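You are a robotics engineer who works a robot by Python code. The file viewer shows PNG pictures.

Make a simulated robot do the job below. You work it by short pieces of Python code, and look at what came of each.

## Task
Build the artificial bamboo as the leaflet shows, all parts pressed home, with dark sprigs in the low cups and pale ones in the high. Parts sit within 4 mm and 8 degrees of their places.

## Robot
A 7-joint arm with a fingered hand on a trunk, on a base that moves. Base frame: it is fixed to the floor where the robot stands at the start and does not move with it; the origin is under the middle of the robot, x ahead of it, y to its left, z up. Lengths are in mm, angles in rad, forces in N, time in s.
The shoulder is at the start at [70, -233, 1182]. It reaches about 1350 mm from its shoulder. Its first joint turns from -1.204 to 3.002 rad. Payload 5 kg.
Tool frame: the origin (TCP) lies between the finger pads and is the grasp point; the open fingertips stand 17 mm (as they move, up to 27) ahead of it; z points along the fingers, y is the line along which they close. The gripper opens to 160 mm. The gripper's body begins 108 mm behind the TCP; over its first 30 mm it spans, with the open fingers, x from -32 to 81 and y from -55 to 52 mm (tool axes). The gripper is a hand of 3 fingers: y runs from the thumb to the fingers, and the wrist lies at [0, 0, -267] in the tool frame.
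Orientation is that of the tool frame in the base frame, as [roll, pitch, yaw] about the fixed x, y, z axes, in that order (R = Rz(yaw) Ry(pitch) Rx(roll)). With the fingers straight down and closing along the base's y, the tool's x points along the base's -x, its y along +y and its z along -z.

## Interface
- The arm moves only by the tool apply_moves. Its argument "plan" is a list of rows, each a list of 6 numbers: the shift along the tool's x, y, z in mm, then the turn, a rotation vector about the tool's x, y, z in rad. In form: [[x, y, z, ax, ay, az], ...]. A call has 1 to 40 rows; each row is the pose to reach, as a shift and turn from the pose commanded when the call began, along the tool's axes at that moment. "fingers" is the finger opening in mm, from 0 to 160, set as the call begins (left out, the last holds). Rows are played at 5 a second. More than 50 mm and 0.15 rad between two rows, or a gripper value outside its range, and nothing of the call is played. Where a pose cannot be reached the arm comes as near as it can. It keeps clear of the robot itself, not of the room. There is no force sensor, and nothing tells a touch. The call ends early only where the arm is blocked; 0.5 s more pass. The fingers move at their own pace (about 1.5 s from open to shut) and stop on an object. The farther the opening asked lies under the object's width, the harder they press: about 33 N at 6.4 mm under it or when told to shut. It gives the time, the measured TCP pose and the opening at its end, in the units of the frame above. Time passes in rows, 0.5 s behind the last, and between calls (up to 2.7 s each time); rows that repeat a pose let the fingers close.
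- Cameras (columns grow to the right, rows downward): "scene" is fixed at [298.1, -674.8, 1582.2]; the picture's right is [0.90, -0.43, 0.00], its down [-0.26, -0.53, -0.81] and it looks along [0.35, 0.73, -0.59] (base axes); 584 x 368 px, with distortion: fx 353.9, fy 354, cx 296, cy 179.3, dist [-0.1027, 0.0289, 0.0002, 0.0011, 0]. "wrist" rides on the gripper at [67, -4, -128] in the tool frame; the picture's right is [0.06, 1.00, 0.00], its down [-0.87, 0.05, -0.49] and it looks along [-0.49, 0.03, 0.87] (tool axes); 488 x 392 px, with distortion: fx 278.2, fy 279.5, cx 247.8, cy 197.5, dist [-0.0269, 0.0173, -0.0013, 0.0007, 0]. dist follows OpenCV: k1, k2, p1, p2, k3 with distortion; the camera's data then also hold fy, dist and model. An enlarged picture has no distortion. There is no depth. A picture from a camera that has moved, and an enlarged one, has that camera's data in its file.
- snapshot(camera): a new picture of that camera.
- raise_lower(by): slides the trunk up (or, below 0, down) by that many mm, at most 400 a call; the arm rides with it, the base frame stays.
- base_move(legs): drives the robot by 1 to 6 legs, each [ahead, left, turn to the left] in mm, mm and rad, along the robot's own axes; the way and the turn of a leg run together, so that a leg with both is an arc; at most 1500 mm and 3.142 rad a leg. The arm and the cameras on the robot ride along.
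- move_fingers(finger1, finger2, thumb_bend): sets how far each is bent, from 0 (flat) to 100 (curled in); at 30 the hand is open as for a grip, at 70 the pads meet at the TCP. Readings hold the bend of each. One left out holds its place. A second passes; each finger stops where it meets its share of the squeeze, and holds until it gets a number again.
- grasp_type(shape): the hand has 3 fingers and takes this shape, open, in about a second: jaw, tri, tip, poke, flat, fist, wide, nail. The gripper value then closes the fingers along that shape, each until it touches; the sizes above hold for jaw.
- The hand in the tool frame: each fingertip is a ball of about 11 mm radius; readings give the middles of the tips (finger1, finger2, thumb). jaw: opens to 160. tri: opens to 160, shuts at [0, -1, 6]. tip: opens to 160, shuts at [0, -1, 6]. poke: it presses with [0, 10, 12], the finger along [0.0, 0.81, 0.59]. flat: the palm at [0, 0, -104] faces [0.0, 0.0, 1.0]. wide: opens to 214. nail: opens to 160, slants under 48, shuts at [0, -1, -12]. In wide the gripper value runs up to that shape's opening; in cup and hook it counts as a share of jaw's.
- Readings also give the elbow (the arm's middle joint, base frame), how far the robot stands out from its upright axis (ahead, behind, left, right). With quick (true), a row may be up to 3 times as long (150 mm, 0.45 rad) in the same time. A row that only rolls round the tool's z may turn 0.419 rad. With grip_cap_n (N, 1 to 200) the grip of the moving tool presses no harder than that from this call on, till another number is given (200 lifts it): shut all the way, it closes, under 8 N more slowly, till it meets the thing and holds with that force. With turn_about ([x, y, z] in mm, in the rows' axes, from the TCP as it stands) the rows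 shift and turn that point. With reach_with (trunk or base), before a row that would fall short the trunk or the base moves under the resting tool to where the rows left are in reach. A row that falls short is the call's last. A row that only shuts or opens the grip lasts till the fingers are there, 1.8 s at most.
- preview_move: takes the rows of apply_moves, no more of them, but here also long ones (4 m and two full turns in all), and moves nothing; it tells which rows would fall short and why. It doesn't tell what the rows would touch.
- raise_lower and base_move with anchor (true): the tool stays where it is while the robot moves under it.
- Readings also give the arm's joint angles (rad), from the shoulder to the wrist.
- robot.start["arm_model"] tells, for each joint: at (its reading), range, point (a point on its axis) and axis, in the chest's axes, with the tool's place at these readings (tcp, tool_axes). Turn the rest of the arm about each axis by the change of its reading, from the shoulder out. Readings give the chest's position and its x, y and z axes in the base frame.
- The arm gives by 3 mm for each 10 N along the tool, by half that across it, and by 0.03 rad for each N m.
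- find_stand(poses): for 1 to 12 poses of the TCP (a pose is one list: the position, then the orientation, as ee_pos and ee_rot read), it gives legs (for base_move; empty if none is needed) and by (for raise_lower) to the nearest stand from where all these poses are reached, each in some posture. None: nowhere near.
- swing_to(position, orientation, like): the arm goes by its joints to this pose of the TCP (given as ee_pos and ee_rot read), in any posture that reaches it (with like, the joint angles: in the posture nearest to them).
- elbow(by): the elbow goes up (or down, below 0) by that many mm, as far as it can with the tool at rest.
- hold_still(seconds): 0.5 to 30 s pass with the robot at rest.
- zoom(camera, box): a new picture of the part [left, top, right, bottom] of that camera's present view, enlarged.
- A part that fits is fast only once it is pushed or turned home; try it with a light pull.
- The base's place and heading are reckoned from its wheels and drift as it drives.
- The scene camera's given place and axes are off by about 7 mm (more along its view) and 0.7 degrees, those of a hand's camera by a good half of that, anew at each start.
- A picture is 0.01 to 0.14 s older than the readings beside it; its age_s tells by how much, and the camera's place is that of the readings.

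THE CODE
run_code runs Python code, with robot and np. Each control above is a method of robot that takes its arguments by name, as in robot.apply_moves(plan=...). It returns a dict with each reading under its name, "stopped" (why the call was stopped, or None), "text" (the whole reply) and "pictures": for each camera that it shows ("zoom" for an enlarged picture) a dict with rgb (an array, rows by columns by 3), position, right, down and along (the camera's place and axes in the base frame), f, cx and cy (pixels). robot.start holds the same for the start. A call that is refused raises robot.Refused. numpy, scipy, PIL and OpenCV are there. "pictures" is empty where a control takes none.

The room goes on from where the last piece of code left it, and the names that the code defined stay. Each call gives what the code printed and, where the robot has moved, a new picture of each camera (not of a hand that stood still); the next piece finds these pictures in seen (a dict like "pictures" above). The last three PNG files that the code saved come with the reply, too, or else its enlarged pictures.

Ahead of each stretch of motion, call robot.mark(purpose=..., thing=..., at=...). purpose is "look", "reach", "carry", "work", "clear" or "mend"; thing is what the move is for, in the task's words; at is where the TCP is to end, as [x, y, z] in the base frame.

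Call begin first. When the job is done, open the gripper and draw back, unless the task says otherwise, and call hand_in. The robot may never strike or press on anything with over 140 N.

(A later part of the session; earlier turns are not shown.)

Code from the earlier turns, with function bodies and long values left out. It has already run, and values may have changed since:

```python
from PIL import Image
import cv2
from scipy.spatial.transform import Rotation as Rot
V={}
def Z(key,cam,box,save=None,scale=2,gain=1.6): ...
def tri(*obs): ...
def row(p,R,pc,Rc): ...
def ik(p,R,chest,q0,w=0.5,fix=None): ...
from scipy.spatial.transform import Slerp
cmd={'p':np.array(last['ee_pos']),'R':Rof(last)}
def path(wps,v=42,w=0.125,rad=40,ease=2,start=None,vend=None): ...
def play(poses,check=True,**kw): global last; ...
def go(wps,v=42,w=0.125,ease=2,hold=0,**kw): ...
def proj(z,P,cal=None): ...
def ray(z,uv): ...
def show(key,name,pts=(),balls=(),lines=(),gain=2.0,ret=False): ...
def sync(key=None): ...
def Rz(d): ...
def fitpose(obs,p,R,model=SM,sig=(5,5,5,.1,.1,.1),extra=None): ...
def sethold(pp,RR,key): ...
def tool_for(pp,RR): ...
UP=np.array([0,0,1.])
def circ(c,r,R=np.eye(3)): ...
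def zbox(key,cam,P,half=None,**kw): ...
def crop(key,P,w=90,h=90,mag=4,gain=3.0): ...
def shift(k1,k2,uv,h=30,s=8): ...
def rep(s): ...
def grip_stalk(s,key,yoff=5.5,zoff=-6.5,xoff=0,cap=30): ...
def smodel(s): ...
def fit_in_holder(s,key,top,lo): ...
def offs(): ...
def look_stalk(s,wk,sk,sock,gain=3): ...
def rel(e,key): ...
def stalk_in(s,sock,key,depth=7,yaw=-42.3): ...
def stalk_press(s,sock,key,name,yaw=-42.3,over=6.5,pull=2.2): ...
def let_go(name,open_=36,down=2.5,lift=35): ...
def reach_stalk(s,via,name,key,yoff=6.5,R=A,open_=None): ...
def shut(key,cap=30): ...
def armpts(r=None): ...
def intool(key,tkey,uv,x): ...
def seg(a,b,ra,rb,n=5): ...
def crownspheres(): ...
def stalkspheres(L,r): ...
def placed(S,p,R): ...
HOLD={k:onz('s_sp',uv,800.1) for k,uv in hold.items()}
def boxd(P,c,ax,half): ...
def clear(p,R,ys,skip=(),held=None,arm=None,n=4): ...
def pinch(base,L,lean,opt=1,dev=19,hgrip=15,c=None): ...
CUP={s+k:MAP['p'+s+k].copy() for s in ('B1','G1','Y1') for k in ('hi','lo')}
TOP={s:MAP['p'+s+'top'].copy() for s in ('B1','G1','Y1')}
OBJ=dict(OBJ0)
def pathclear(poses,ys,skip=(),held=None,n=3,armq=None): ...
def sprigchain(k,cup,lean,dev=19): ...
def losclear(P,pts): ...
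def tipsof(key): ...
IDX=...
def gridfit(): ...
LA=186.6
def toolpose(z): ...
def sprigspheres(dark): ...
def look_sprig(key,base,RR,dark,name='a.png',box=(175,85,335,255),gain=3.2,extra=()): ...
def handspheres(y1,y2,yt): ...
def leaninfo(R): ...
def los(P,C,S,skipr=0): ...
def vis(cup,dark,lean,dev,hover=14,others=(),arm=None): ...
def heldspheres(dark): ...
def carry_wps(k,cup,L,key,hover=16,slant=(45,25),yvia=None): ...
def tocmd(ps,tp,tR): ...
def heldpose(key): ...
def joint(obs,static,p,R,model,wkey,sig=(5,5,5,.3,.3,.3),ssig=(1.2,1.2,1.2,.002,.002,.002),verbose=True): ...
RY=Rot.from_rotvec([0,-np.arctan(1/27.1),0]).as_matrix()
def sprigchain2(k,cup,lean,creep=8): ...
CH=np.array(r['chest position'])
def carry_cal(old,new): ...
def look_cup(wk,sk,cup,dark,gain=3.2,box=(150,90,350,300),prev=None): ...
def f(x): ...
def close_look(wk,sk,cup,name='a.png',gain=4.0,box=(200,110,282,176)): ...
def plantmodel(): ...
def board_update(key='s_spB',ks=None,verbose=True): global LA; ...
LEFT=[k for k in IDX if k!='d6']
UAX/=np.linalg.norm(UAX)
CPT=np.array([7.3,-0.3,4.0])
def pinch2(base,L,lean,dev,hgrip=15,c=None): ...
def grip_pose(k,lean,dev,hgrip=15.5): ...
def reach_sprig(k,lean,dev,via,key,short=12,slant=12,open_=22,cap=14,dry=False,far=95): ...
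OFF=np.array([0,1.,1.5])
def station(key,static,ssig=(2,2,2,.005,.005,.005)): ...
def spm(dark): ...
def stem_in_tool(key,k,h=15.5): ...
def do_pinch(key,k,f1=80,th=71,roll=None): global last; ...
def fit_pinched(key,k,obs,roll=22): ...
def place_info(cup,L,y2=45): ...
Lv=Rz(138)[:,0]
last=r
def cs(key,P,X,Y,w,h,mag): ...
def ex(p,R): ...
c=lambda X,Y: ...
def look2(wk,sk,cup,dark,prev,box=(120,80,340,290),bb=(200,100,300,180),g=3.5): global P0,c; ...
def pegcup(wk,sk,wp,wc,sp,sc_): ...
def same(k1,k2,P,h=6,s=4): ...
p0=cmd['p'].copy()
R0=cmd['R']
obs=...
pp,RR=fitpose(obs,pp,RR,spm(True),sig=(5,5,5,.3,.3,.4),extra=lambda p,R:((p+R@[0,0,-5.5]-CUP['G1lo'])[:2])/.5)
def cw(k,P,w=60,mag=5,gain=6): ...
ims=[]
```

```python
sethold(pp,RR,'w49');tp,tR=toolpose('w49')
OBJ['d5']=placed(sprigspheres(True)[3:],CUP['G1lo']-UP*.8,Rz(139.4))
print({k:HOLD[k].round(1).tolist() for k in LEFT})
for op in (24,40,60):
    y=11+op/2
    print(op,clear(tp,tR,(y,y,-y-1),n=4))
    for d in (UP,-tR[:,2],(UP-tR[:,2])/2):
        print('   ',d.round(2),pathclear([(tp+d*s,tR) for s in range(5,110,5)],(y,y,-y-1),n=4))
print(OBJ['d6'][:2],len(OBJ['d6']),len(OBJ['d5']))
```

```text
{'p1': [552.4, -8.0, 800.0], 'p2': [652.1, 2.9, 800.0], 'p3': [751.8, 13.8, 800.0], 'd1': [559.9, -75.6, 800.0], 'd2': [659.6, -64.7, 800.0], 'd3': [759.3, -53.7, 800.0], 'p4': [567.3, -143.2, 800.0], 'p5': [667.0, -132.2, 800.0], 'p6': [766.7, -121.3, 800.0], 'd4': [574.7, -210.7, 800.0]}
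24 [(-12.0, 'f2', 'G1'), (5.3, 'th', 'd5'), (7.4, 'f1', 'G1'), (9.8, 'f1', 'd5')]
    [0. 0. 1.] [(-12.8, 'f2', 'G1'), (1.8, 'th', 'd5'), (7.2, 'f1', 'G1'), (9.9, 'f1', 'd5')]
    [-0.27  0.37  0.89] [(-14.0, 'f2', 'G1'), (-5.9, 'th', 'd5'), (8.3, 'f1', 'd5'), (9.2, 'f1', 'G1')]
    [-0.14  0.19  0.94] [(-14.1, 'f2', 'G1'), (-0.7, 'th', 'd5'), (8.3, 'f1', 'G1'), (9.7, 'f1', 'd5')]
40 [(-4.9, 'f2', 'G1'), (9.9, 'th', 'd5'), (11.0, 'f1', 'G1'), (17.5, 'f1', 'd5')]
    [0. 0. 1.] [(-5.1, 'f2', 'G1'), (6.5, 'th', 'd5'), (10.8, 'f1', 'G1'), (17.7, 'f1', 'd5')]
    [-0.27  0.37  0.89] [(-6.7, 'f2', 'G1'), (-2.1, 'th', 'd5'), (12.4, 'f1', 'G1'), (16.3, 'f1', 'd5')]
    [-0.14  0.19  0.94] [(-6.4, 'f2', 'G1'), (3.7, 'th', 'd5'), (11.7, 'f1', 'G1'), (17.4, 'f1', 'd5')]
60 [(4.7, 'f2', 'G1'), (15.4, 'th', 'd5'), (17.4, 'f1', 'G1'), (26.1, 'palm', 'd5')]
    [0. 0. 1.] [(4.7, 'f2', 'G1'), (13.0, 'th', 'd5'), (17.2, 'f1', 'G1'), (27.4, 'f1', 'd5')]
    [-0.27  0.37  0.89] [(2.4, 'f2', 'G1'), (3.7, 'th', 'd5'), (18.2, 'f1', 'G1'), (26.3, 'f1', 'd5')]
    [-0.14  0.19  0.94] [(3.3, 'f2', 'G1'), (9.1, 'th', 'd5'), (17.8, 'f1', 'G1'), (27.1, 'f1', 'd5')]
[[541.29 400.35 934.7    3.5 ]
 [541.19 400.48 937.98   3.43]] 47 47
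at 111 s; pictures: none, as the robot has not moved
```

```python
def release(up=75,open_=64,unload=1.8,d=UP,thing='sprig',extra=()):
    p0=cmd['p'].copy();R0=cmd['R']
    robot.mark(purpose='clear',thing=thing,at=list(p0+OFF+d*up))
    play([(p0+UP*unload,R0)],grip_cap_n=3)
    p1=cmd['p'].copy()
    play([(p1,R0)]+path([(p1+d*25,R0,16),(p1+d*up,R0,35)]+list(extra)),fingers=open_)
release(thing='dark sprig')
zbox('s50','scene',CUP['G1lo']+UP*20);Z('w50','wrist',[100,0,380,225])
show('s50','a.png',gain=3.5,pts=[CUP['G1lo']-UP*.8+Rz(139.4)@v for v in spm(True).values()]);show('w50','b.png',gain=3,pts=[CUP['G1lo']-UP*.8+Rz(139.4)@v for v in spm(True).values()])
for P in (CUP['G1hi']-UP*3,TOP['G1']-UP*25,TOP['Y1']-UP*3): print(same('s49','s50',P,10))
```

```text
t 111.3 n 1 ee [546.2, 282.8, 937.7] err [1.1 2.5 2.4] [-0.1  -0.17  0.09] gap 9.8 tips [[15.4, 7.4, 2.0], [-13.5, 42.8, 5.4], [0.6, -11.6, 4.5]] q [ 2.62  0.04 -2.09  1.91 -1.33  0.63  2.94] stop None
t 113.8 n 7 ee [545.1, 281.4, 1010.5] err [0.  1.1 0.2] [ 0.   -0.05  0.04] gap 63.1 tips [[15.1, 41.7, 6.0], [-13.5, 42.8, 5.4], [0.0, -44.3, 4.6]] q [ 2.74  0.01 -2.15  1.83 -1.32  0.75  2.82] stop None
(array([-0.1 , -0.03]), 0.98)
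(array([0.88, 0.01]), 0.86)
(array([-0.05, -0.03]), 1.0)
at 114 s; pictures: scene, wrist, a.png, b.png
```

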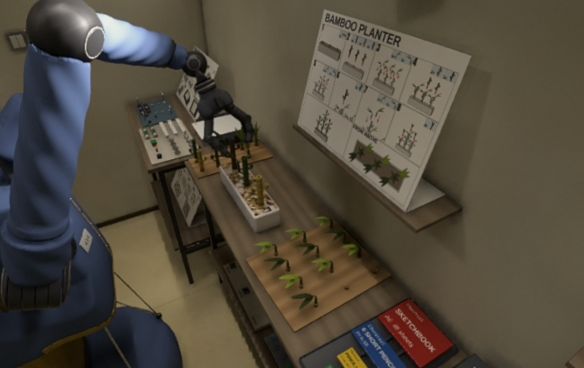

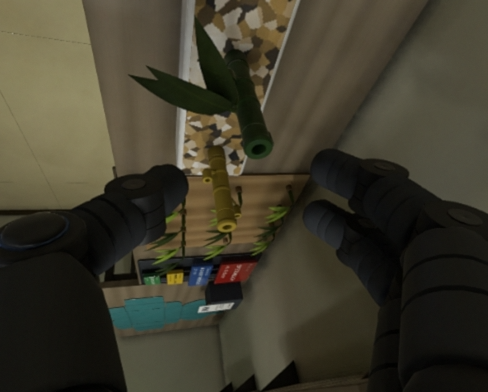

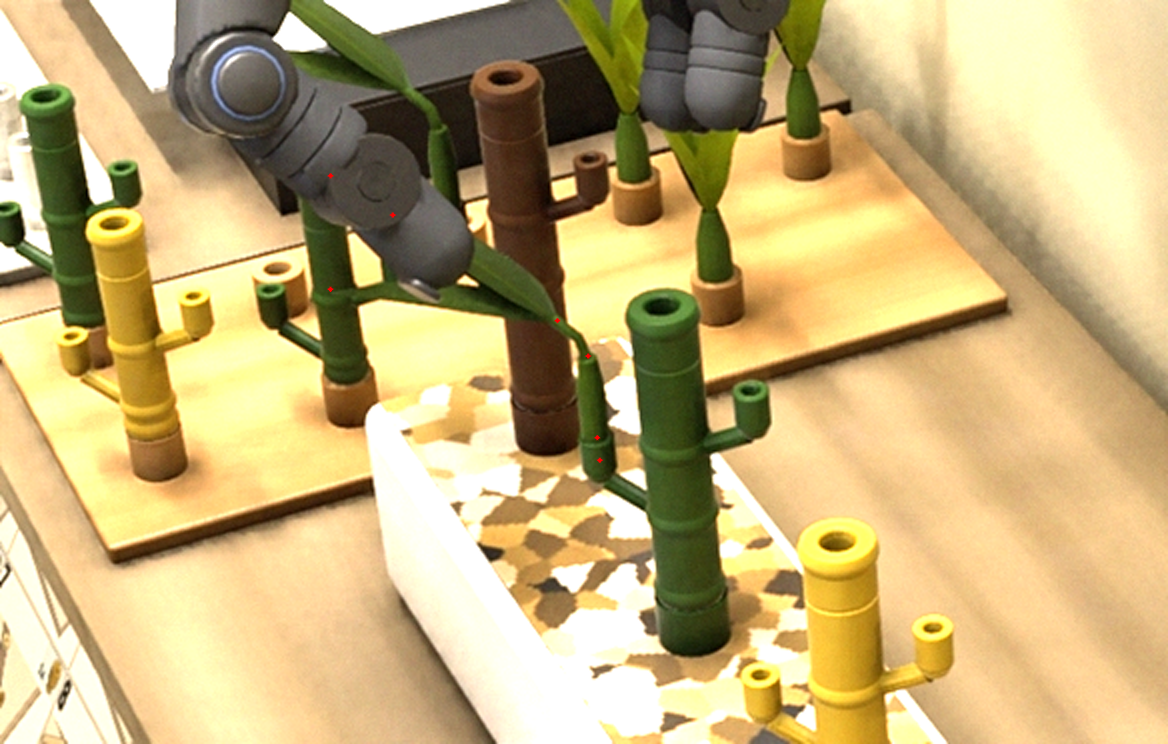

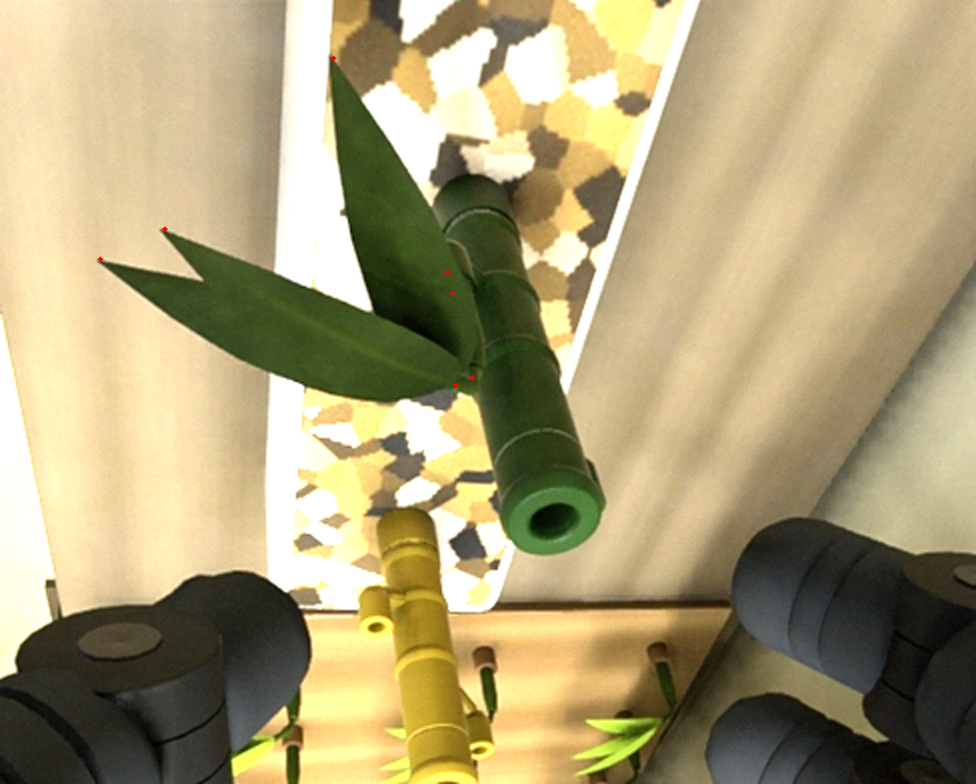

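```python
board_update('s_spC',ks=LEFT)
def scan(cup,dark,leans,devs,y2=43,q0=None):
    L=138 if dark else 318
    for lean in leans:
        for dev in devs:
            p,R=pinch2(CUP[cup],L,lean,dev,16)
            q,e,pts=ik(p,R,CH,np.array([2.6,0.1,-2,2,-1.3,.3,2.8]) if dark else (np.array([2.3,.3,-2.1,1.7,-1.1,.9,-.7]) if q0 is None else q0),w=1)
            print(lean,dev,leaninfo(R),q.round(2),round(e,1),clear(p,R,(7,y2,-11),arm=pts,n=3),vis(cup,dark,lean,dev,hover=9,arm=pts))
scan('Y1lo',True,(28,34),(75,84,92,100))
```

```text
board [-1.36  1.7   0.14] 7 0.3
28 75 (28, 92) [ 2.62 -0.03 -2.41  1.71 -1.47  0.93  3.  ] 53.6 [(-1.8, 'f1', 'Y1'), (-0.3, 'f2', 'Y1'), (6.1, 'th', 'Y1')] ['w:4f1', 'w:5f1', 's:8th', 's:9th']
28 84 (28, 83) [ 2.63 -0.15 -2.56  1.63 -1.47  1.1   3.  ] 63.6 [(-5.2, 'f1', 'Y1'), (4.4, 'f2', 'Y1'), (6.1, 'th', 'Y1')] ['w:4f1', 'w:5f1', 's:9th', 's:10th']
28 92 (28, 75) [ 2.63 -0.13 -2.57  1.62 -1.47  1.14  3.  ] 78.2 [(-8.3, 'f1', 'Y1'), (6.0, 'th', 'Y1'), (6.7, 'f2', 'Y1')] ['w:4f1', 'w:5f1', 's:10th', 's:11th']
28 100 (28, 67) [ 2.62 -0.11 -2.57  1.61 -1.47  1.17  3.  ] 105.1 [(-11.5, 'f1', 'Y1'), (6.0, 'th', 'Y1'), (9.5, 'f2', 'Y1')] ['w:4f1', 'w:5f1', 's:11th', 's:12Y1']
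34 75 (34, 93) [ 2.64 -0.12 -2.47  1.71 -1.47  0.94  3.  ] 52.0 [(-0.5, 'f1', 'Y1'), (0.5, 'f2', 'Y1'), (6.0, 'th', 'Y1')] ['w:6f1', 'w:7f1', 's:8th', 's:9th']
34 84 (34, 84) [ 2.64 -0.2  -2.57  1.65 -1.47  1.07  3.  ] 59.2 [(-3.8, 'f1', 'Y1'), (2.3, 'f2', 'Y1'), (6.0, 'th', 'Y1')] ['w:6f1', 'w:7f1', 's:9th', 's:10th']
34 92 (34, 76) [ 2.64 -0.18 -2.57  1.64 -1.47  1.11  3.  ] 79.0 [(-6.9, 'f1', 'Y1'), (4.2, 'f2', 'Y1'), (6.0, 'th', 'Y1')] ['w:6f1', 'w:7f1', 's:10th', 's:11th']
34 100 (34, 68) [ 2.64 -0.16 -2.57  1.63 -1.47  1.14  3.  ] 108.5 [(-10.0, 'f1', 'Y1'), (6.0, 'th', 'Y1'), (6.7, 'f2', 'Y1')] ['w:6f1', 'w:7f1', 's:11th', 's:12Y1']
at 114 s; pictures: 528_zoom.png
```

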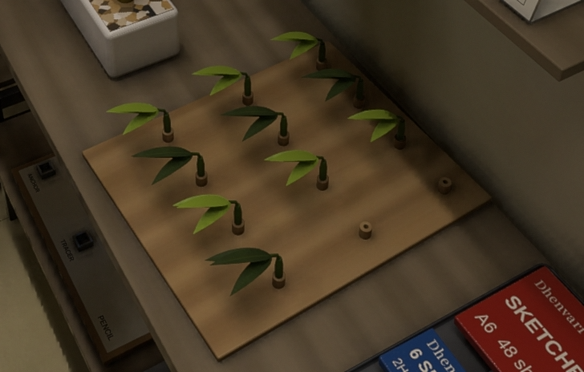

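```python
scan('Y1lo',True,(28,34),(10,20,30,40))
print(HOLD['d4'])
```

```text
28 10 (28, 157) [ 2.61  0.4  -2.08  2.17 -1.26  0.33  2.53] 0.0 [(1.4, 'th', 'Y1'), (6.6, 'f1', 'Y1'), (16.7, 'f2', 'Y1')] ['w:4f1', 'w:5f1', 's:-1th', 's:0th']
28 20 (28, 147) [ 2.61  0.34 -2.08  2.13 -1.31  0.38  2.67] 0.0 [(3.5, 'th', 'Y1'), (6.6, 'f1', 'Y1'), (12.7, 'f2', 'Y1')] ['w:4f1', 'w:5f1', 's:-1th', 's:1th']
28 30 (28, 137) [ 2.6   0.29 -2.09  2.08 -1.36  0.43  2.8 ] 0.0 [(5.6, 'th', 'Y1'), (6.7, 'f1', 'Y1'), (8.9, 'f2', 'Y1')] ['w:-1leaf', 'w:-1leaf', 's:0th', 's:2th']
28 40 (28, 127) [ 2.58  0.25 -2.1   2.03 -1.41  0.49  2.92] 0.0 [(5.6, 'f2', 'Y1'), (6.2, 'th', 'Y1'), (6.7, 'f1', 'Y1')] ['w:3leaf', 'w:4leaf', 's:2th', 's:3th']
34 10 (34, 158) [ 2.63  0.38 -2.08  2.22 -1.27  0.23  2.6 ] 0.0 [(1.4, 'th', 'Y1'), (6.3, 'f1', 'Y1'), (15.7, 'f2', 'Y1')] ['w:6f1', 'w:7f1', 's:-1th', 's:0th']
34 20 (34, 148) [ 2.63  0.31 -2.09  2.18 -1.32  0.29  2.74] 0.0 [(3.5, 'th', 'Y1'), (6.4, 'f1', 'Y1'), (11.7, 'f2', 'Y1')] ['w:6f1', 'w:7f1', 's:-1th', 's:1th']
34 30 (34, 138) [ 2.62  0.25 -2.1   2.13 -1.37  0.36  2.87] 0.0 [(5.6, 'th', 'Y1'), (6.4, 'f1', 'Y1'), (7.8, 'f2', 'Y1')] ['w:4leaf', 'w:4leaf', 's:0th', 's:2th']
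34 40 (34, 128) [ 2.6   0.2  -2.11  2.06 -1.43  0.44  2.97] 0.0 [(4.3, 'f2', 'Y1'), (6.2, 'th', 'Y1'), (6.5, 'f1', 'Y1')] ['w:6leaf', 'w:6leaf', 's:2th', 's:3th']
[ 574.35 -210.13  800.04]
at 114 s; pictures: none, as the robot has not moved
```

```python
ROLL=30
OBJ['d5']=placed(sprigspheres(True)[3:],CUP['G1lo']-UP*.8,Rz(139.4))
LEFT=[k for k in LEFT if k!='d5'];print(LEFT)
reach_sprig('d4',29,22,[((535,190,1032),.15),((535,-60,1005),.7)],'w51',dry=True)
p,R=grip_pose('d4',29,22);print(p,leaninfo(R),clear(p,R,(22,22,-23),n=4))
```

```text
['p1', 'p2', 'p3', 'd1', 'd2', 'd3', 'p4', 'p5', 'p6', 'd4']
20 [(-0.7, 'f1', 'd4'), (7.3, 'f1', 'p4'), (9.2, 'th', 'd4'), (16.7, 'f2', 'd4'), (22.8, 'f2', 'p4')]
every row is in reach
[ 578.82 -210.08  822.18] (29, 224) [(3.7, 'f1', 'p4'), (7.0, 'f1', 'd4'), (9.3, 'th', 'd4'), (13.1, 'th', 'table')]
at 114 s; pictures: scene, wrist
```

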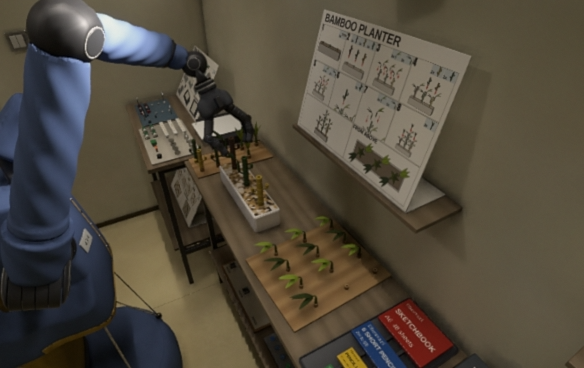

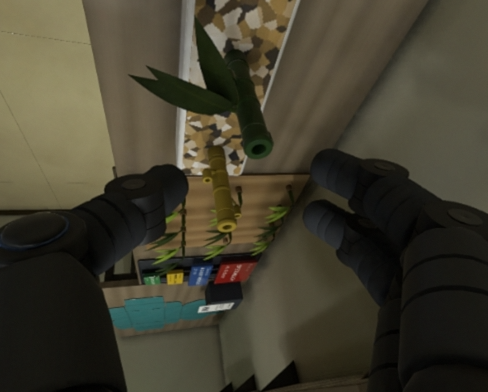

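```python
def best_app(k,lean,dev,open_=22):
    p,R=grip_pose(k,lean,dev);y=11+open_/2;res=[]
    for a in (-12,-6,0,6,12,20):
        for b in (-12,-6,0,6,12):
            d=UP+Rz(LA)[:,0]*np.tan(np.radians(a))+Rz(LA)[:,1]*np.tan(np.radians(b))
            cl=pathclear([(p+d*s,R) for s in (6,12,18,25,32,40,50,60,75,95)],(y,y,-y-1),n=2)
            res.append((cl[0][0],a,b,cl))
    res.sort(key=lambda x:-x[0])
    for r in res[:5]: print(r)
    return res
res=best_app('d4',29,22)
```

```text
(5.9, -12, 0, [(5.9, 'f1', 'd4'), (6.1, 'f1', 'p4')])
(5.5, -12, -6, [(5.5, 'f1', 'p4'), (7.5, 'f1', 'd4')])
(5.3, -6, -6, [(5.3, 'f1', 'p4'), (6.6, 'f1', 'd4')])
(5.1, 0, -6, [(5.1, 'f1', 'p4'), (5.2, 'f1', 'd4')])
(4.9, -12, -12, [(4.9, 'f1', 'p4'), (8.6, 'f1', 'd4')])
at 114 s; pictures: none, as the robot has not moved
```

```python
def reach_sprig(k,lean,dev,via,key,app=(0,-6),short=12,open_=22,cap=14,dry=False,far=95,**kw):
    p,R=grip_pose(k,lean,dev);dA=UP+Rz(LA)[:,0]*np.tan(np.radians(app[0]))+Rz(LA)[:,1]*np.tan(np.radians(app[1]))
    sl=Slerp([0,1],Rot.from_matrix([cmd['R'],R]))
    w=[(np.array(v,float),sl(s).as_matrix() if np.isscalar(s) else s) for v,s in via]+[(p+dA*far+[-8,4,0],R),(p+dA*50,R,30),(p+dA*short,R,18)]
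    st_=(cmd['p']+OFF,cmd['R']);ps=path(w,start=st_);y=11+open_/2
    print(len(ps),pathclear(path(w,start=st_,v=15,w=.05,ease=5)[2:],(y,y,-y-1),n=5,armq=np.array(last['joint angles'])))
    if dry: print(robot.preview_move(plan=[row(a-OFF,b,cmd['p'],cmd['R']) for a,b in ps])['text'].split('\n')[0]);return
    robot.mark(purpose='reach',thing='dark sprig' if k[0]=='d' else 'pale sprig',at=list(p))
    play([(a-OFF,b) for a,b in ps],fingers=open_,grip_cap_n=cap,**kw)
    look_sprig(key,HOLD[k],Rz(LA)@RY.T,k[0]=='d',box=(150,70,370,260),gain=2.8)
    print('holder foot',proj(key,HOLD[k]-UP*11.7).round(),{j:proj(key,HOLD[j]).round().tolist() for j in IDX if j!=k and 0<proj(key,HOLD[j])[0]<976 and 0<proj(key,HOLD[j])[1]<784})
reach_sprig('d4',29,22,[((535,190,1032),.15),((535,-60,1005),.7)],'w51')
```

```text
20 [(5.6, 'f1', 'd4'), (6.6, 'f1', 'p4'), (8.6, 'th', 'd4'), (19.5, 'f2', 'd4'), (23.2, 'f2', 'p4')]
t 118.8 n 20 ee [579.4, -209.5, 833.7] err [0.7 0.3 1. ] [ 0.17 -0.23 -0.07] gap 21.4 tips [[14.6, 22.0, 7.6], [-15.3, 22.6, 6.9], [-0.4, -23.1, 5.1]] q [ 2.55  1.35 -2.2   2.   -1.26  0.36  0.48] stop None
w51 {'h': [384.0, 295.0], 't': [428.0, 441.0], 'b': [464.0, 461.0], 'l': [931.0, 109.0], 'r': [441.0, 65.0], 'm': [900.0, 228.0], 'peg': [373.0, 259.0]}
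holder foot [368. 238.] {'p3': [841.0, 753.0], 'd2': [826.0, 609.0], 'd3': [663.0, 776.0], 'p4': [793.0, 306.0], 'p5': [577.0, 629.0], 'd5': [281.0, 652.0]}
at 119 s; pictures: scene, wrist, a.png
```

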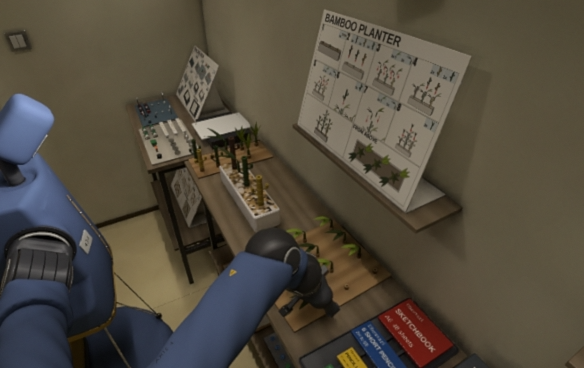

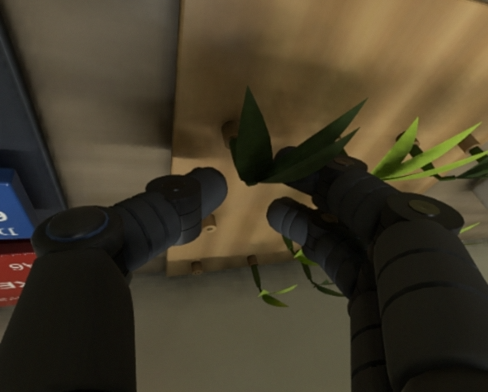

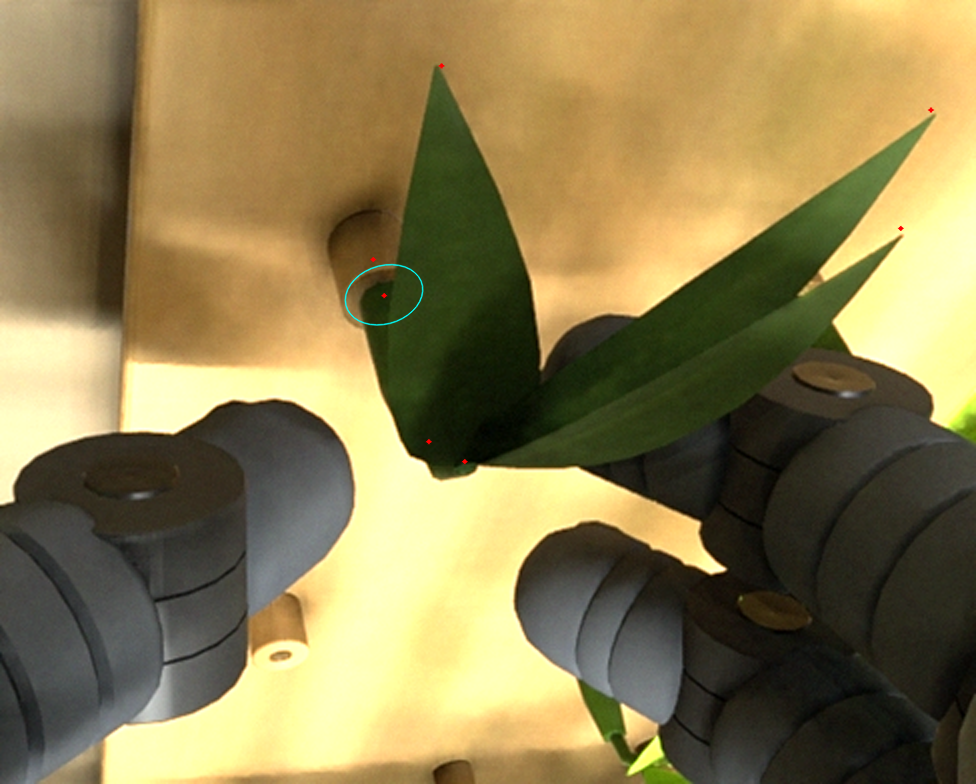

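```python
def leafstat(key,k,tips,s=4):
    m=spm(k[0]=='d');return [(key,HOLD[k]+Rz(LA)@RY.T@m[n],uv,s) for n,uv in tips.items()]
station('w51',[('w51',HOLD['d4'],(381,299),2),('w51',HOLD['d5'],(281,656),2)]+leafstat('w51','d4',{'l':(936,114),'r':(437,63),'m':(903,235)}),ssig=(1.5,1.5,1.5,.002,.002,.002))
p,R=grip_pose('d4',29,22);pc,Rc=rel((p,R),'w51');print(pc-cmd['p'])
go([(pc,Rc,7)],ease=1)
look_sprig('w52',HOLD['d4'],Rz(LA)@RY.T,True,box=(150,70,370,260),gain=2.8)
print({j:proj('w52',HOLD[j]).round().tolist() for j in ('d5','p4','d6')})
```

```text
cam [ 0.42  0.74 -1.03] [-0.03  0.02 -0.02] [0.5, -0.4, -0.7, -0.1, -0.5, -0.5, 0.1, 1.2, 0.3, -0.4]
[ -1.22  -2.78 -10.3 ]
t 119.8 n 3 ee [577.8, -210.0, 824.5] err [0.3 2.6 2.1] [ 0.33 -0.31 -0.02] gap 21.4 tips [[14.6, 22.0, 7.6], [-15.3, 22.6, 6.9], [-0.4, -23.1, 5.1]] q [ 2.54  1.36 -2.21  2.   -1.26  0.35  0.48] stop None
w52 {'h': [413.0, 365.0], 't': [462.0, 523.0], 'b': [501.0, 551.0], 'l': [1005.0, 230.0], 'r': [505.0, 205.0], 'm': [1002.0, 403.0], 'peg': [401.0, 327.0]}
{'d5': [299.0, 704.0], 'p4': [827.0, 368.0], 'd6': [242.0, 874.0]}
at 120 s; pictures: scene, wrist, a.png
```

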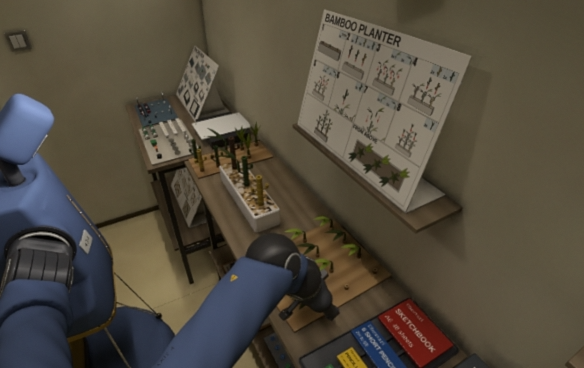

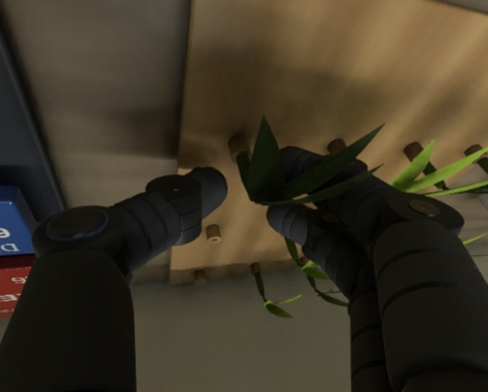

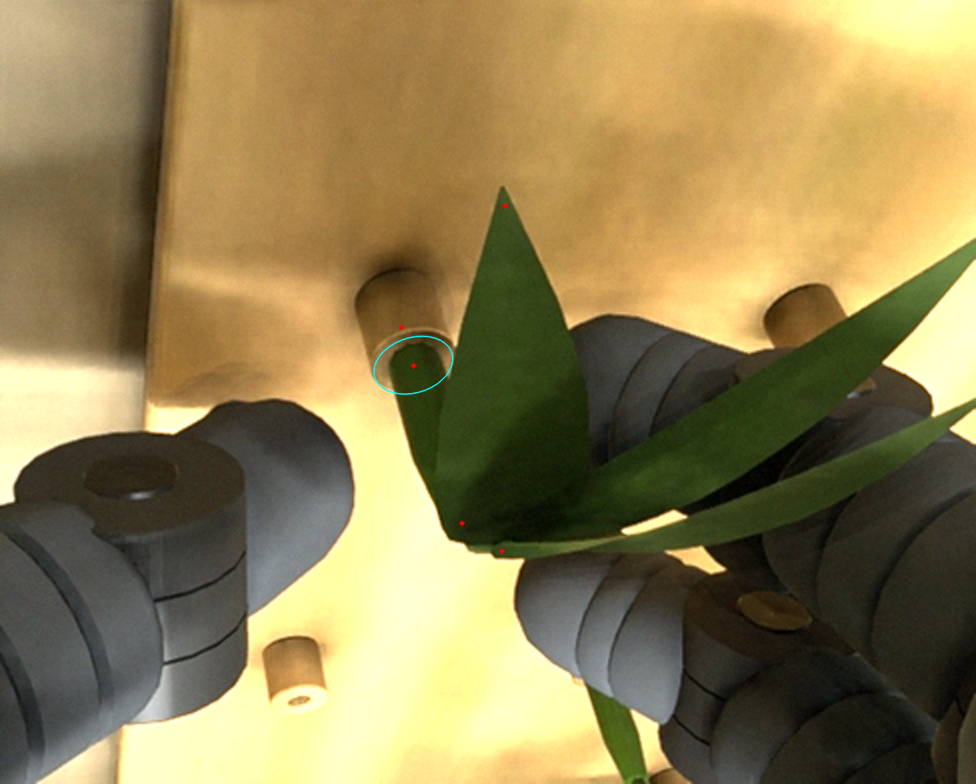

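```python
station('w52',[('w52',HOLD['d4'],(413,359),2),('w52',HOLD['d5'],(299,699),2)]+leafstat('w52','d4',{'r':(502,185)}),ssig=(1.5,1.5,1.5,.002,.002,.002))
o=stem_in_tool('w52','d4')
o2=stem_in_tool('w42','d5')
```

```text
cam [0.79 0.29 0.74] [-0.02  0.01 -0.02] [-0.3, -0.7, -0.0, 0.3, 0.3, 0.6]
stem pt [ 7.35 -0.49  5.02] grip height 16.5 along pinch -0.2 across -0.4
stem pt [7.04 0.   2.92] grip height 14.4 along pinch 0.2 across 0.2
at 120 s; pictures: none, as the robot has not moved
```

```python
tp,tR=toolpose('w52');print(clear(tp,tR,(22,44,-23),n=4))
r=robot.move_fingers(finger2=54);last=r;print(r['bend'],r['fingertips'])
do_pinch('w52','d4')
```

```text
[(4.0, 'f1', 'p4'), (6.7, 'f1', 'd4'), (7.9, 'f2', 'p4'), (9.3, 'th', 'd4')]
[64.0, 54.0, 65.0] [[14.6, 22.0, 7.6], [-15.0, 42.2, 7.5], [-0.4, -23.1, 5.1]]
[72.0, 54.0, 70.0] [[14.2, 8.3, 1.7], [-14.8, 43.1, 7.4], [0.1, -10.8, 5.3]] 122.2
w52p {'h': [460.0, 247.0], 't': [500.0, 390.0], 'b': [502.0, 421.0], 'l': [608.0, 81.0], 'r': [92.0, 278.0], 'm': [358.0, 392.0], 'peg': [450.0, 212.0]}
at 122 s; pictures: scene, wrist, a.png
```

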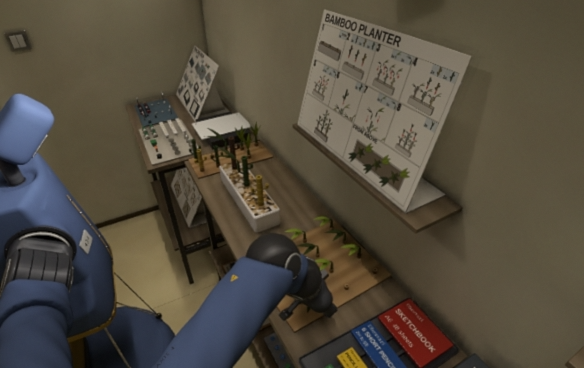

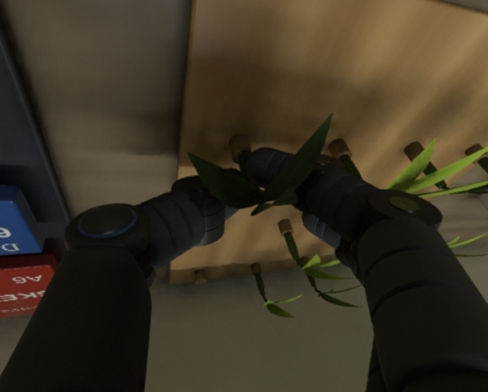

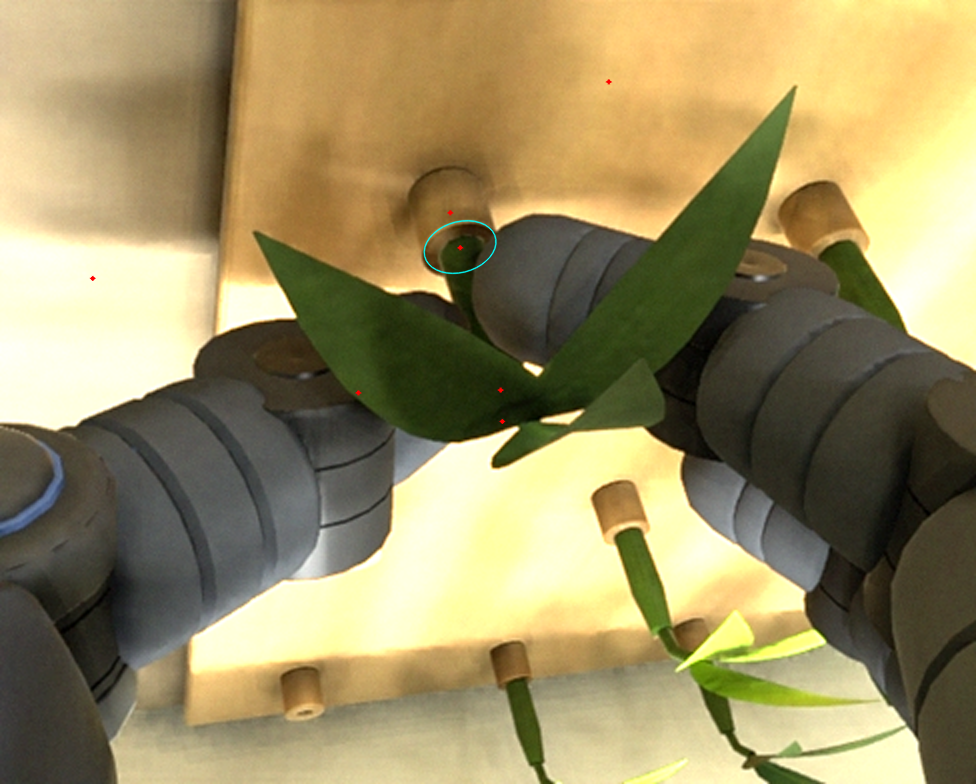

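```python
station('w52p',[('w52p',HOLD['d4'],(460,247),2)],ssig=(1,1,1,.001,.001,.001))
pp,RR=fit_pinched('w52p','d4',[('l',(795,86),4),('r',(254,230),4),('m',(645,360),6)],roll=16)
LEFT.remove('d4')
place_info('Y1lo',138,y2=43)
w,e,Rs,tp,tR=carry_wps('d4','Y1lo',138,'w52p',hover=15)
print([x[0].round() for x in w],e[0])
```

```text
cam [0.65 0.13 0.73] [ 0.   -0.01 -0.  ] [0.0, 0.3]
fit [ 574.16 -210.3   800.85] tilt [-1.85  1.44] yaw -153.3 sd [0.53 0.6  0.79] [0.49 0.5  0.5 ] res [ 0.   0.2  0.2  0.2 -0.3 -0.3 -0.3 -0.2  0. ]
grip pt [7.37 0.29 5.04] stem [-0.4   0.28 -0.87] line.stem 2.8
Y1lo (29, 159) [ 2.61  0.41 -2.07  2.19 -1.25  0.3   2.59] 0.0 [(2.6, 'th', 'Y1'), (6.5, 'f1', 'Y1'), (14.3, 'f2', 'Y1'), (35.5, 'f1', 'G1'), (54.0, 'f2', 'G1')]
[array([ 578., -210.,  838.]), array([ 567., -211.,  883.]), array([ 539., -201.,  935.])] [553.76 164.39 949.69]
at 122 s; pictures: none, as the robot has not moved
```

```python
def carry(k,cup,L,key,vias,hover=15,out=2,dry=False,pre=([-40,-45,52],.93),y2=43,w0=None,**kw):
    w,e,Rs,tp,tR=carry_wps(k,cup,L,key,hover=hover);Lv=Rz(L)[:,0];e=(e[0]+Lv*out,e[1])
    if w0 is not None: w=w[:w0]
    W=list(w)+[(np.array(v,float),Rs(s) if np.isscalar(s) else s) for v,s in vias]+([(e[0]+pre[0],Rs(pre[1]))] if pre else [])+[(e[0]+Lv*10+UP*26,e[1],25),(e[0],e[1],14)]
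    ps=path(W,start=(tp,tR));pd=path(W,start=(tp,tR),v=15,w=.05,ease=5)
    cl=pathclear(pd[3:],(7,y2,-11),skip=(k,),held=heldspheres(k[0]=='d'),n=7,armq=np.array(last['joint angles']));print(len(ps),cl)
    pc=tocmd(ps,tp,tR)
    if dry or cl[0][0]<1: print('DRY',robot.preview_move(plan=[row(a,b,cmd['p'],cmd['R']) for a,b in pc])['text'].split('\n')[0]);return False
    robot.mark(purpose='carry',thing='dark sprig' if k[0]=='d' else 'pale sprig',at=list(tool_for(CUP[cup],Rz(L))[0]))
    play(pc,**kw);return True
if carry('d4','Y1lo',138,'w52p',[((510,-40,985),.5)]):
    pp,RR=look2('w53','s53','Y1lo',True,'w53',box=(140,80,360,290))
    print(proj('w53',TOP['Y1']))
```

```text
21 [(2.2, 'held', 'Y1'), (4.2, 'th', 'Y1'), (13.7, 'f1', 'Y1'), (14.9, 'f2', 'Y1'), (19.5, 'f2', 'p4'), (20.8, 'f1', 'p4'), (24.8, 'held', 'table')]
t 126.8 n 21 ee [551.9, 163.9, 951.4] err [0.7 0.1 2.6] [-0.03 -0.14  0.08] gap 8.8 tips [[15.3, 9.1, 2.6], [-14.8, 43.1, 7.4], [0.6, -8.9, 4.0]] q [ 2.65  0.41 -2.06  2.17 -1.26  0.34  2.57] stop None
pred peg-cup [-0.33 -0.69  8.74] [ 0.2  -0.17]
scene crop: cup [629. 784.] {'h': [611.0, 589.0], 't': [583.0, 245.0], 'b': [453.0, 92.0], 'peg': [619.0, 684.0]}
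wrist {'h': [461.0, 288.0], 't': [510.0, 431.0], 'b': [527.0, 461.0], 'l': [795.0, 124.0], 'r': [255.0, 268.0], 'm': [643.0, 395.0], 'peg': [448.0, 253.0]} close: peg [383. 466.] cup [360. 360.]
[536.23 537.99]
at 127 s; pictures: scene, wrist, a.png, b.png, c.png
```

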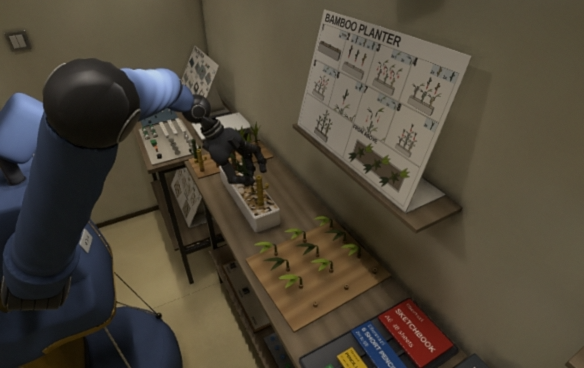

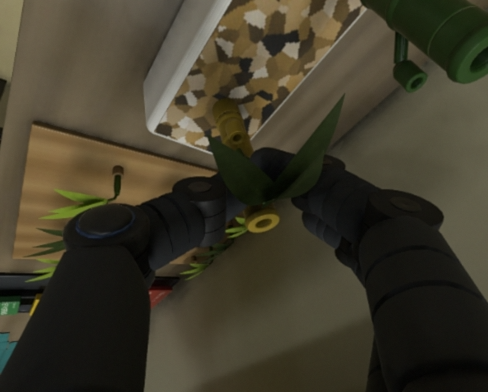

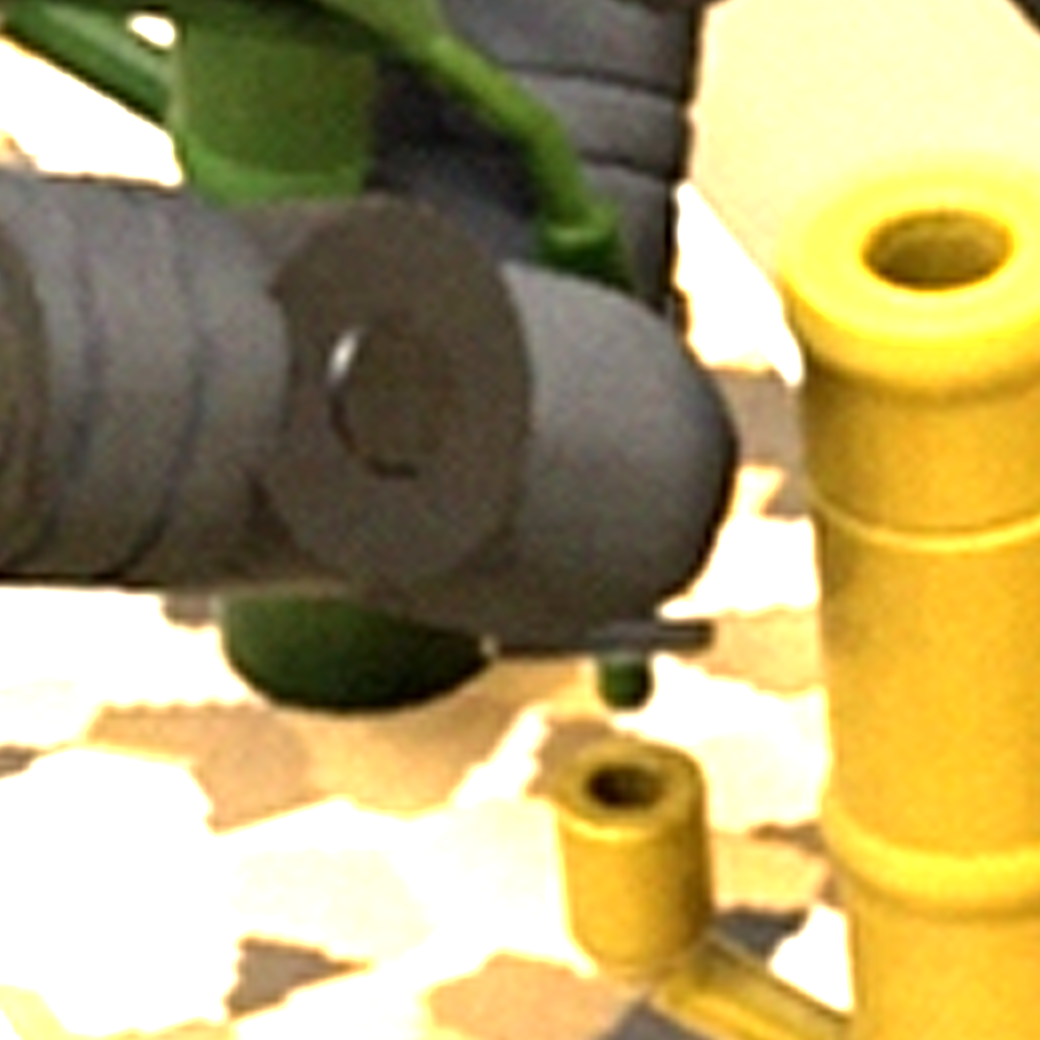

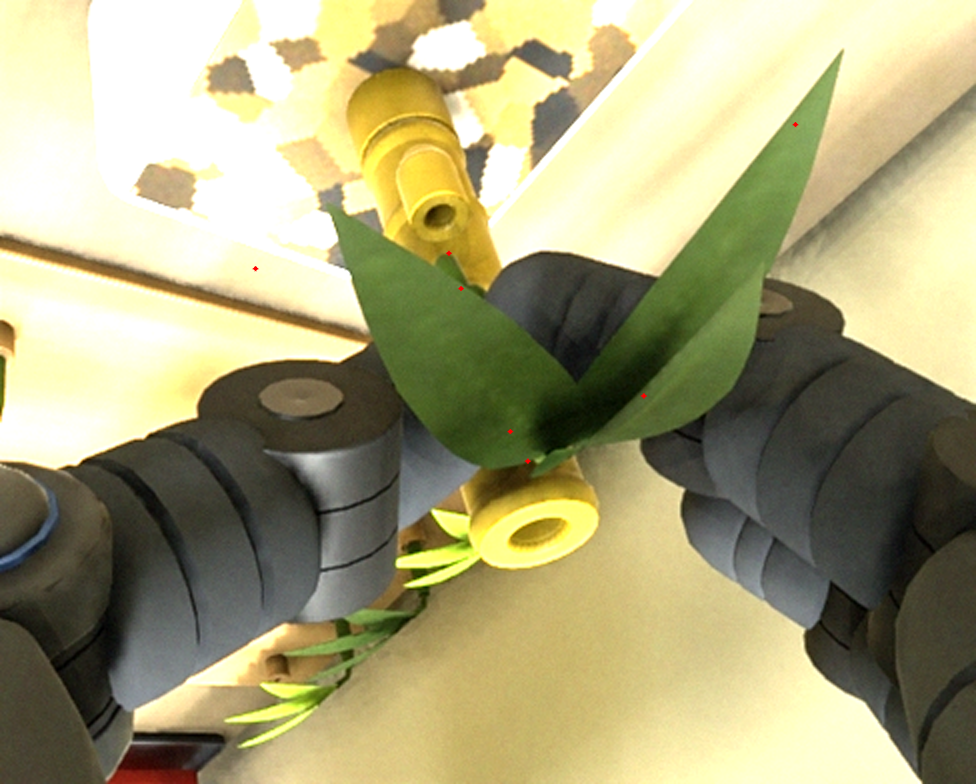

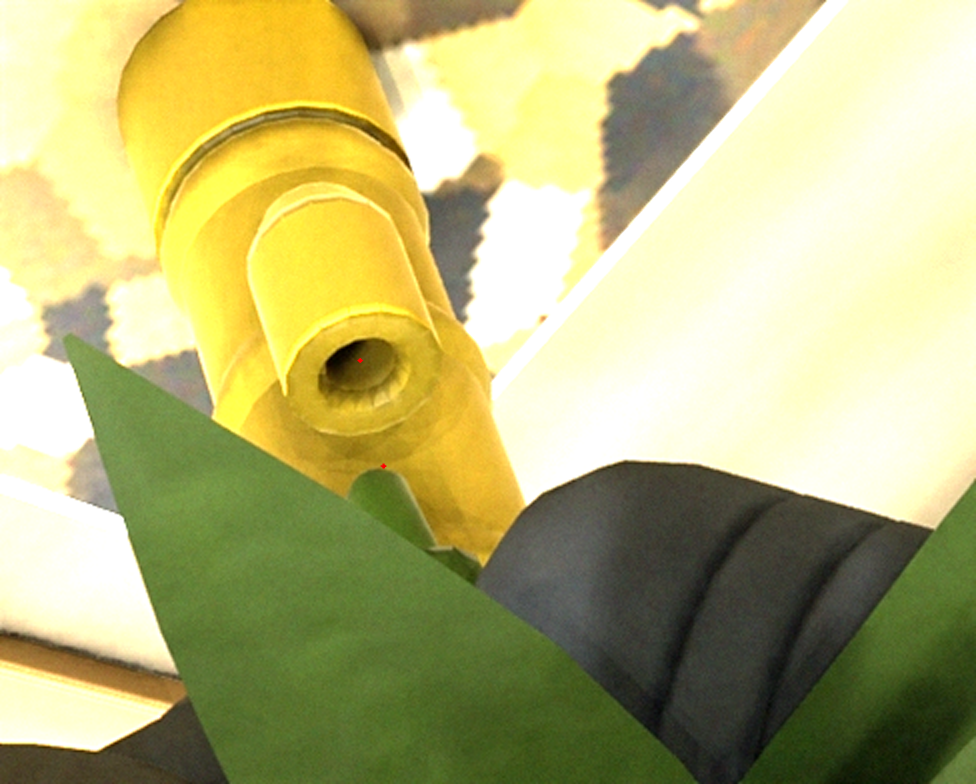

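```python
def measure(wk,sk,cup,dark,W={},C={},S={},top=None,upd=True,inhole=False,usepin=False):
    """W: wide wrist picks, C: close wrist picks, S: scene crop picks"""
    global pp,RR
    top=top or cup[:2]
    Su={n:c(*v) for n,v in S.items()}
    if upd and 'cup' in C and 'cup' in S:
        carry_cal('none',wk) if False else None
        a,ra=tri((wk+'b',C['cup']),(sk,Su['cup']));print('cup tri',a-CUP[cup],ra)
        o,d=ray(sk,Su['cup']);CUP[cup]=o+d*((CUP[cup]-o)@d)
    if upd and 'top' in S:
        o,d=ray(sk,Su['top']);n=o+d*((TOP[top]-o)@d);print('top moved',n-TOP[top]);TOP[top]=n
    st=[]
    if 'cup' in C: st.append((wk+'b',CUP[cup],C['cup'],2))
    if 'top' in W: st.append((wk,TOP[top],W['top'],3))
    if st: station(wk,st,ssig=(1.5,1.5,1.5,.002,.002,.002))
    obs=[(wk,n,W[n],4) for n in 'lrm' if n in W]+[(wk,n,W[n],3) for n in ('b','t','h','peg') if n in W]+[(wk+'b',n,C[n],2 if n=='peg' else 4) for n in ('peg','h') if n in C]+[(sk,n,Su[n],{'peg':.7,'t':1,'b':2.5,'h':1}.get(n,4)) for n in Su if n in('peg','t','b','h','l','r','m')]
    tp,tR=toolpose(wk);pin=tp+tR@CPT;ax=tR@UAX
    def ex(p,R):
        e=[]
        if inhole: e+=list((p+R@[0,0,-5.5]-CUP[cup])[:2]/.5)
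        if usepin:
            d=pin-p;d=d-R[:,2]*(d@R[:,2]);e+=[d@ax/1.0,d@np.cross(ax,R[:,2])/2]
        return np.array(e)
    p0,R0=heldpose(wk)
    pp,RR=fitpose(obs,p0,R0,spm(dark),sig=(5,5,5,.3,.3,.4),extra=ex);sethold(pp,RR,wk)
    print('peg-cup',pp+RR@[0,0,-7.6]-CUP[cup],'base-cup',pp-CUP[cup],'grip h',round((pin-pp)@RR[:,2],1))
    if all('peg' in X and 'cup' in X for X in (C,S)): pegcup(wk+'b',sk,C['peg'],C['cup'],Su['peg'],Su['cup'])
    return pp,RR
pp,RR=measure('w53','s53','Y1lo',True,W=dict(l=(843,48),r=(329,204),m=(762,265),top=(538,530)),C=dict(peg=(381,494),cup=(363,370)),S=dict(peg=(625,694),cup=(624,786),t=(578,228),b=(432,42),top=(938,250)))
place_info('Y1lo',139,y2=43)
```

```text
cup tri [-0.12 -0.23  0.42] [0.39 0.39]
top moved [ 0.44 -0.68 -0.71]
cam [-2.05  1.22  1.32] [ 0.03 -0.01 -0.02] [0.2, -0.5, -0.9, 2.0]
fit [552.65 168.37 929.01] tilt [1.1  5.75] yaw 136.2 sd [0.12 0.11 0.13] [0.26 0.26 0.35] res [-1.7  1.4  2.  -0.3 -0.7 -0.7 -0.9 -0.6  0.  -1.4  0.  -1.6  1.6  2.2]
peg-cup [ 0.03 -1.94  9.09] base-cup [ 0.18 -1.17 16.65] grip h 16.8
peg [552.57 167.53 921.32] [0.16 0.16] cup [552.46 169.49 912.41] [0.01 0.01] d [ 0.11 -1.97  8.91]
Y1lo (28, 173) [ 2.6   0.51 -2.05  2.22 -1.19  0.26  2.57] 0.0 [(4.8, 'th', 'Y1'), (8.5, 'f1', 'Y1'), (11.7, 'f2', 'Y1'), (44.0, 'f1', 'G1'), (56.6, 'f2', 'G1')]
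at 127 s; pictures: none, as the robot has not moved
```

```python
def align(cup,L,key,gap=1.6,v=5,w=.05):
    e=tool_for(CUP[cup]+UP*(7.6+gap),Rz(L));pc,Rc=rel(e,key);print('move',pc-cmd['p'],np.degrees(Rot.from_matrix(Rc@cmd['R'].T).as_rotvec()))
    go([(pc,Rc,v)],w=w,ease=1)
align('Y1lo',139,'w53')
pp,RR=look2('w54','s54','Y1lo',True,'w53',box=(140,80,360,290),g=3)
```

```text
move [-0.32 -1.22 -7.95] [ 5.79 -0.96  2.91]
t 128.0 n 4 ee [552.6, 163.6, 943.5] err [1.7 1.  2.7] [-0.2  -0.12  0.05] gap 8.8 tips [[15.3, 9.1, 2.6], [-14.8, 43.1, 7.4], [-0.6, -8.4, 3.1]] q [ 2.62  0.5  -2.04  2.22 -1.19  0.28  2.57] stop None
pred peg-cup [-1.92 -0.37  0.67] [-0.01  0.11]
scene crop: cup [630. 783.] {'h': [595.0, 692.0], 't': [564.0, 350.0], 'b': [433.0, 200.0], 'peg': [603.0, 786.0]}
wrist {'h': [463.0, 295.0], 't': [527.0, 424.0], 'b': [553.0, 444.0], 'l': [836.0, 54.0], 'r': [337.0, 203.0], 'm': [759.0, 262.0], 'peg': [447.0, 263.0]} close: peg [379. 493.] cup [402. 493.]
at 128 s; pictures: scene, wrist, a.png, b.png, c.png
```

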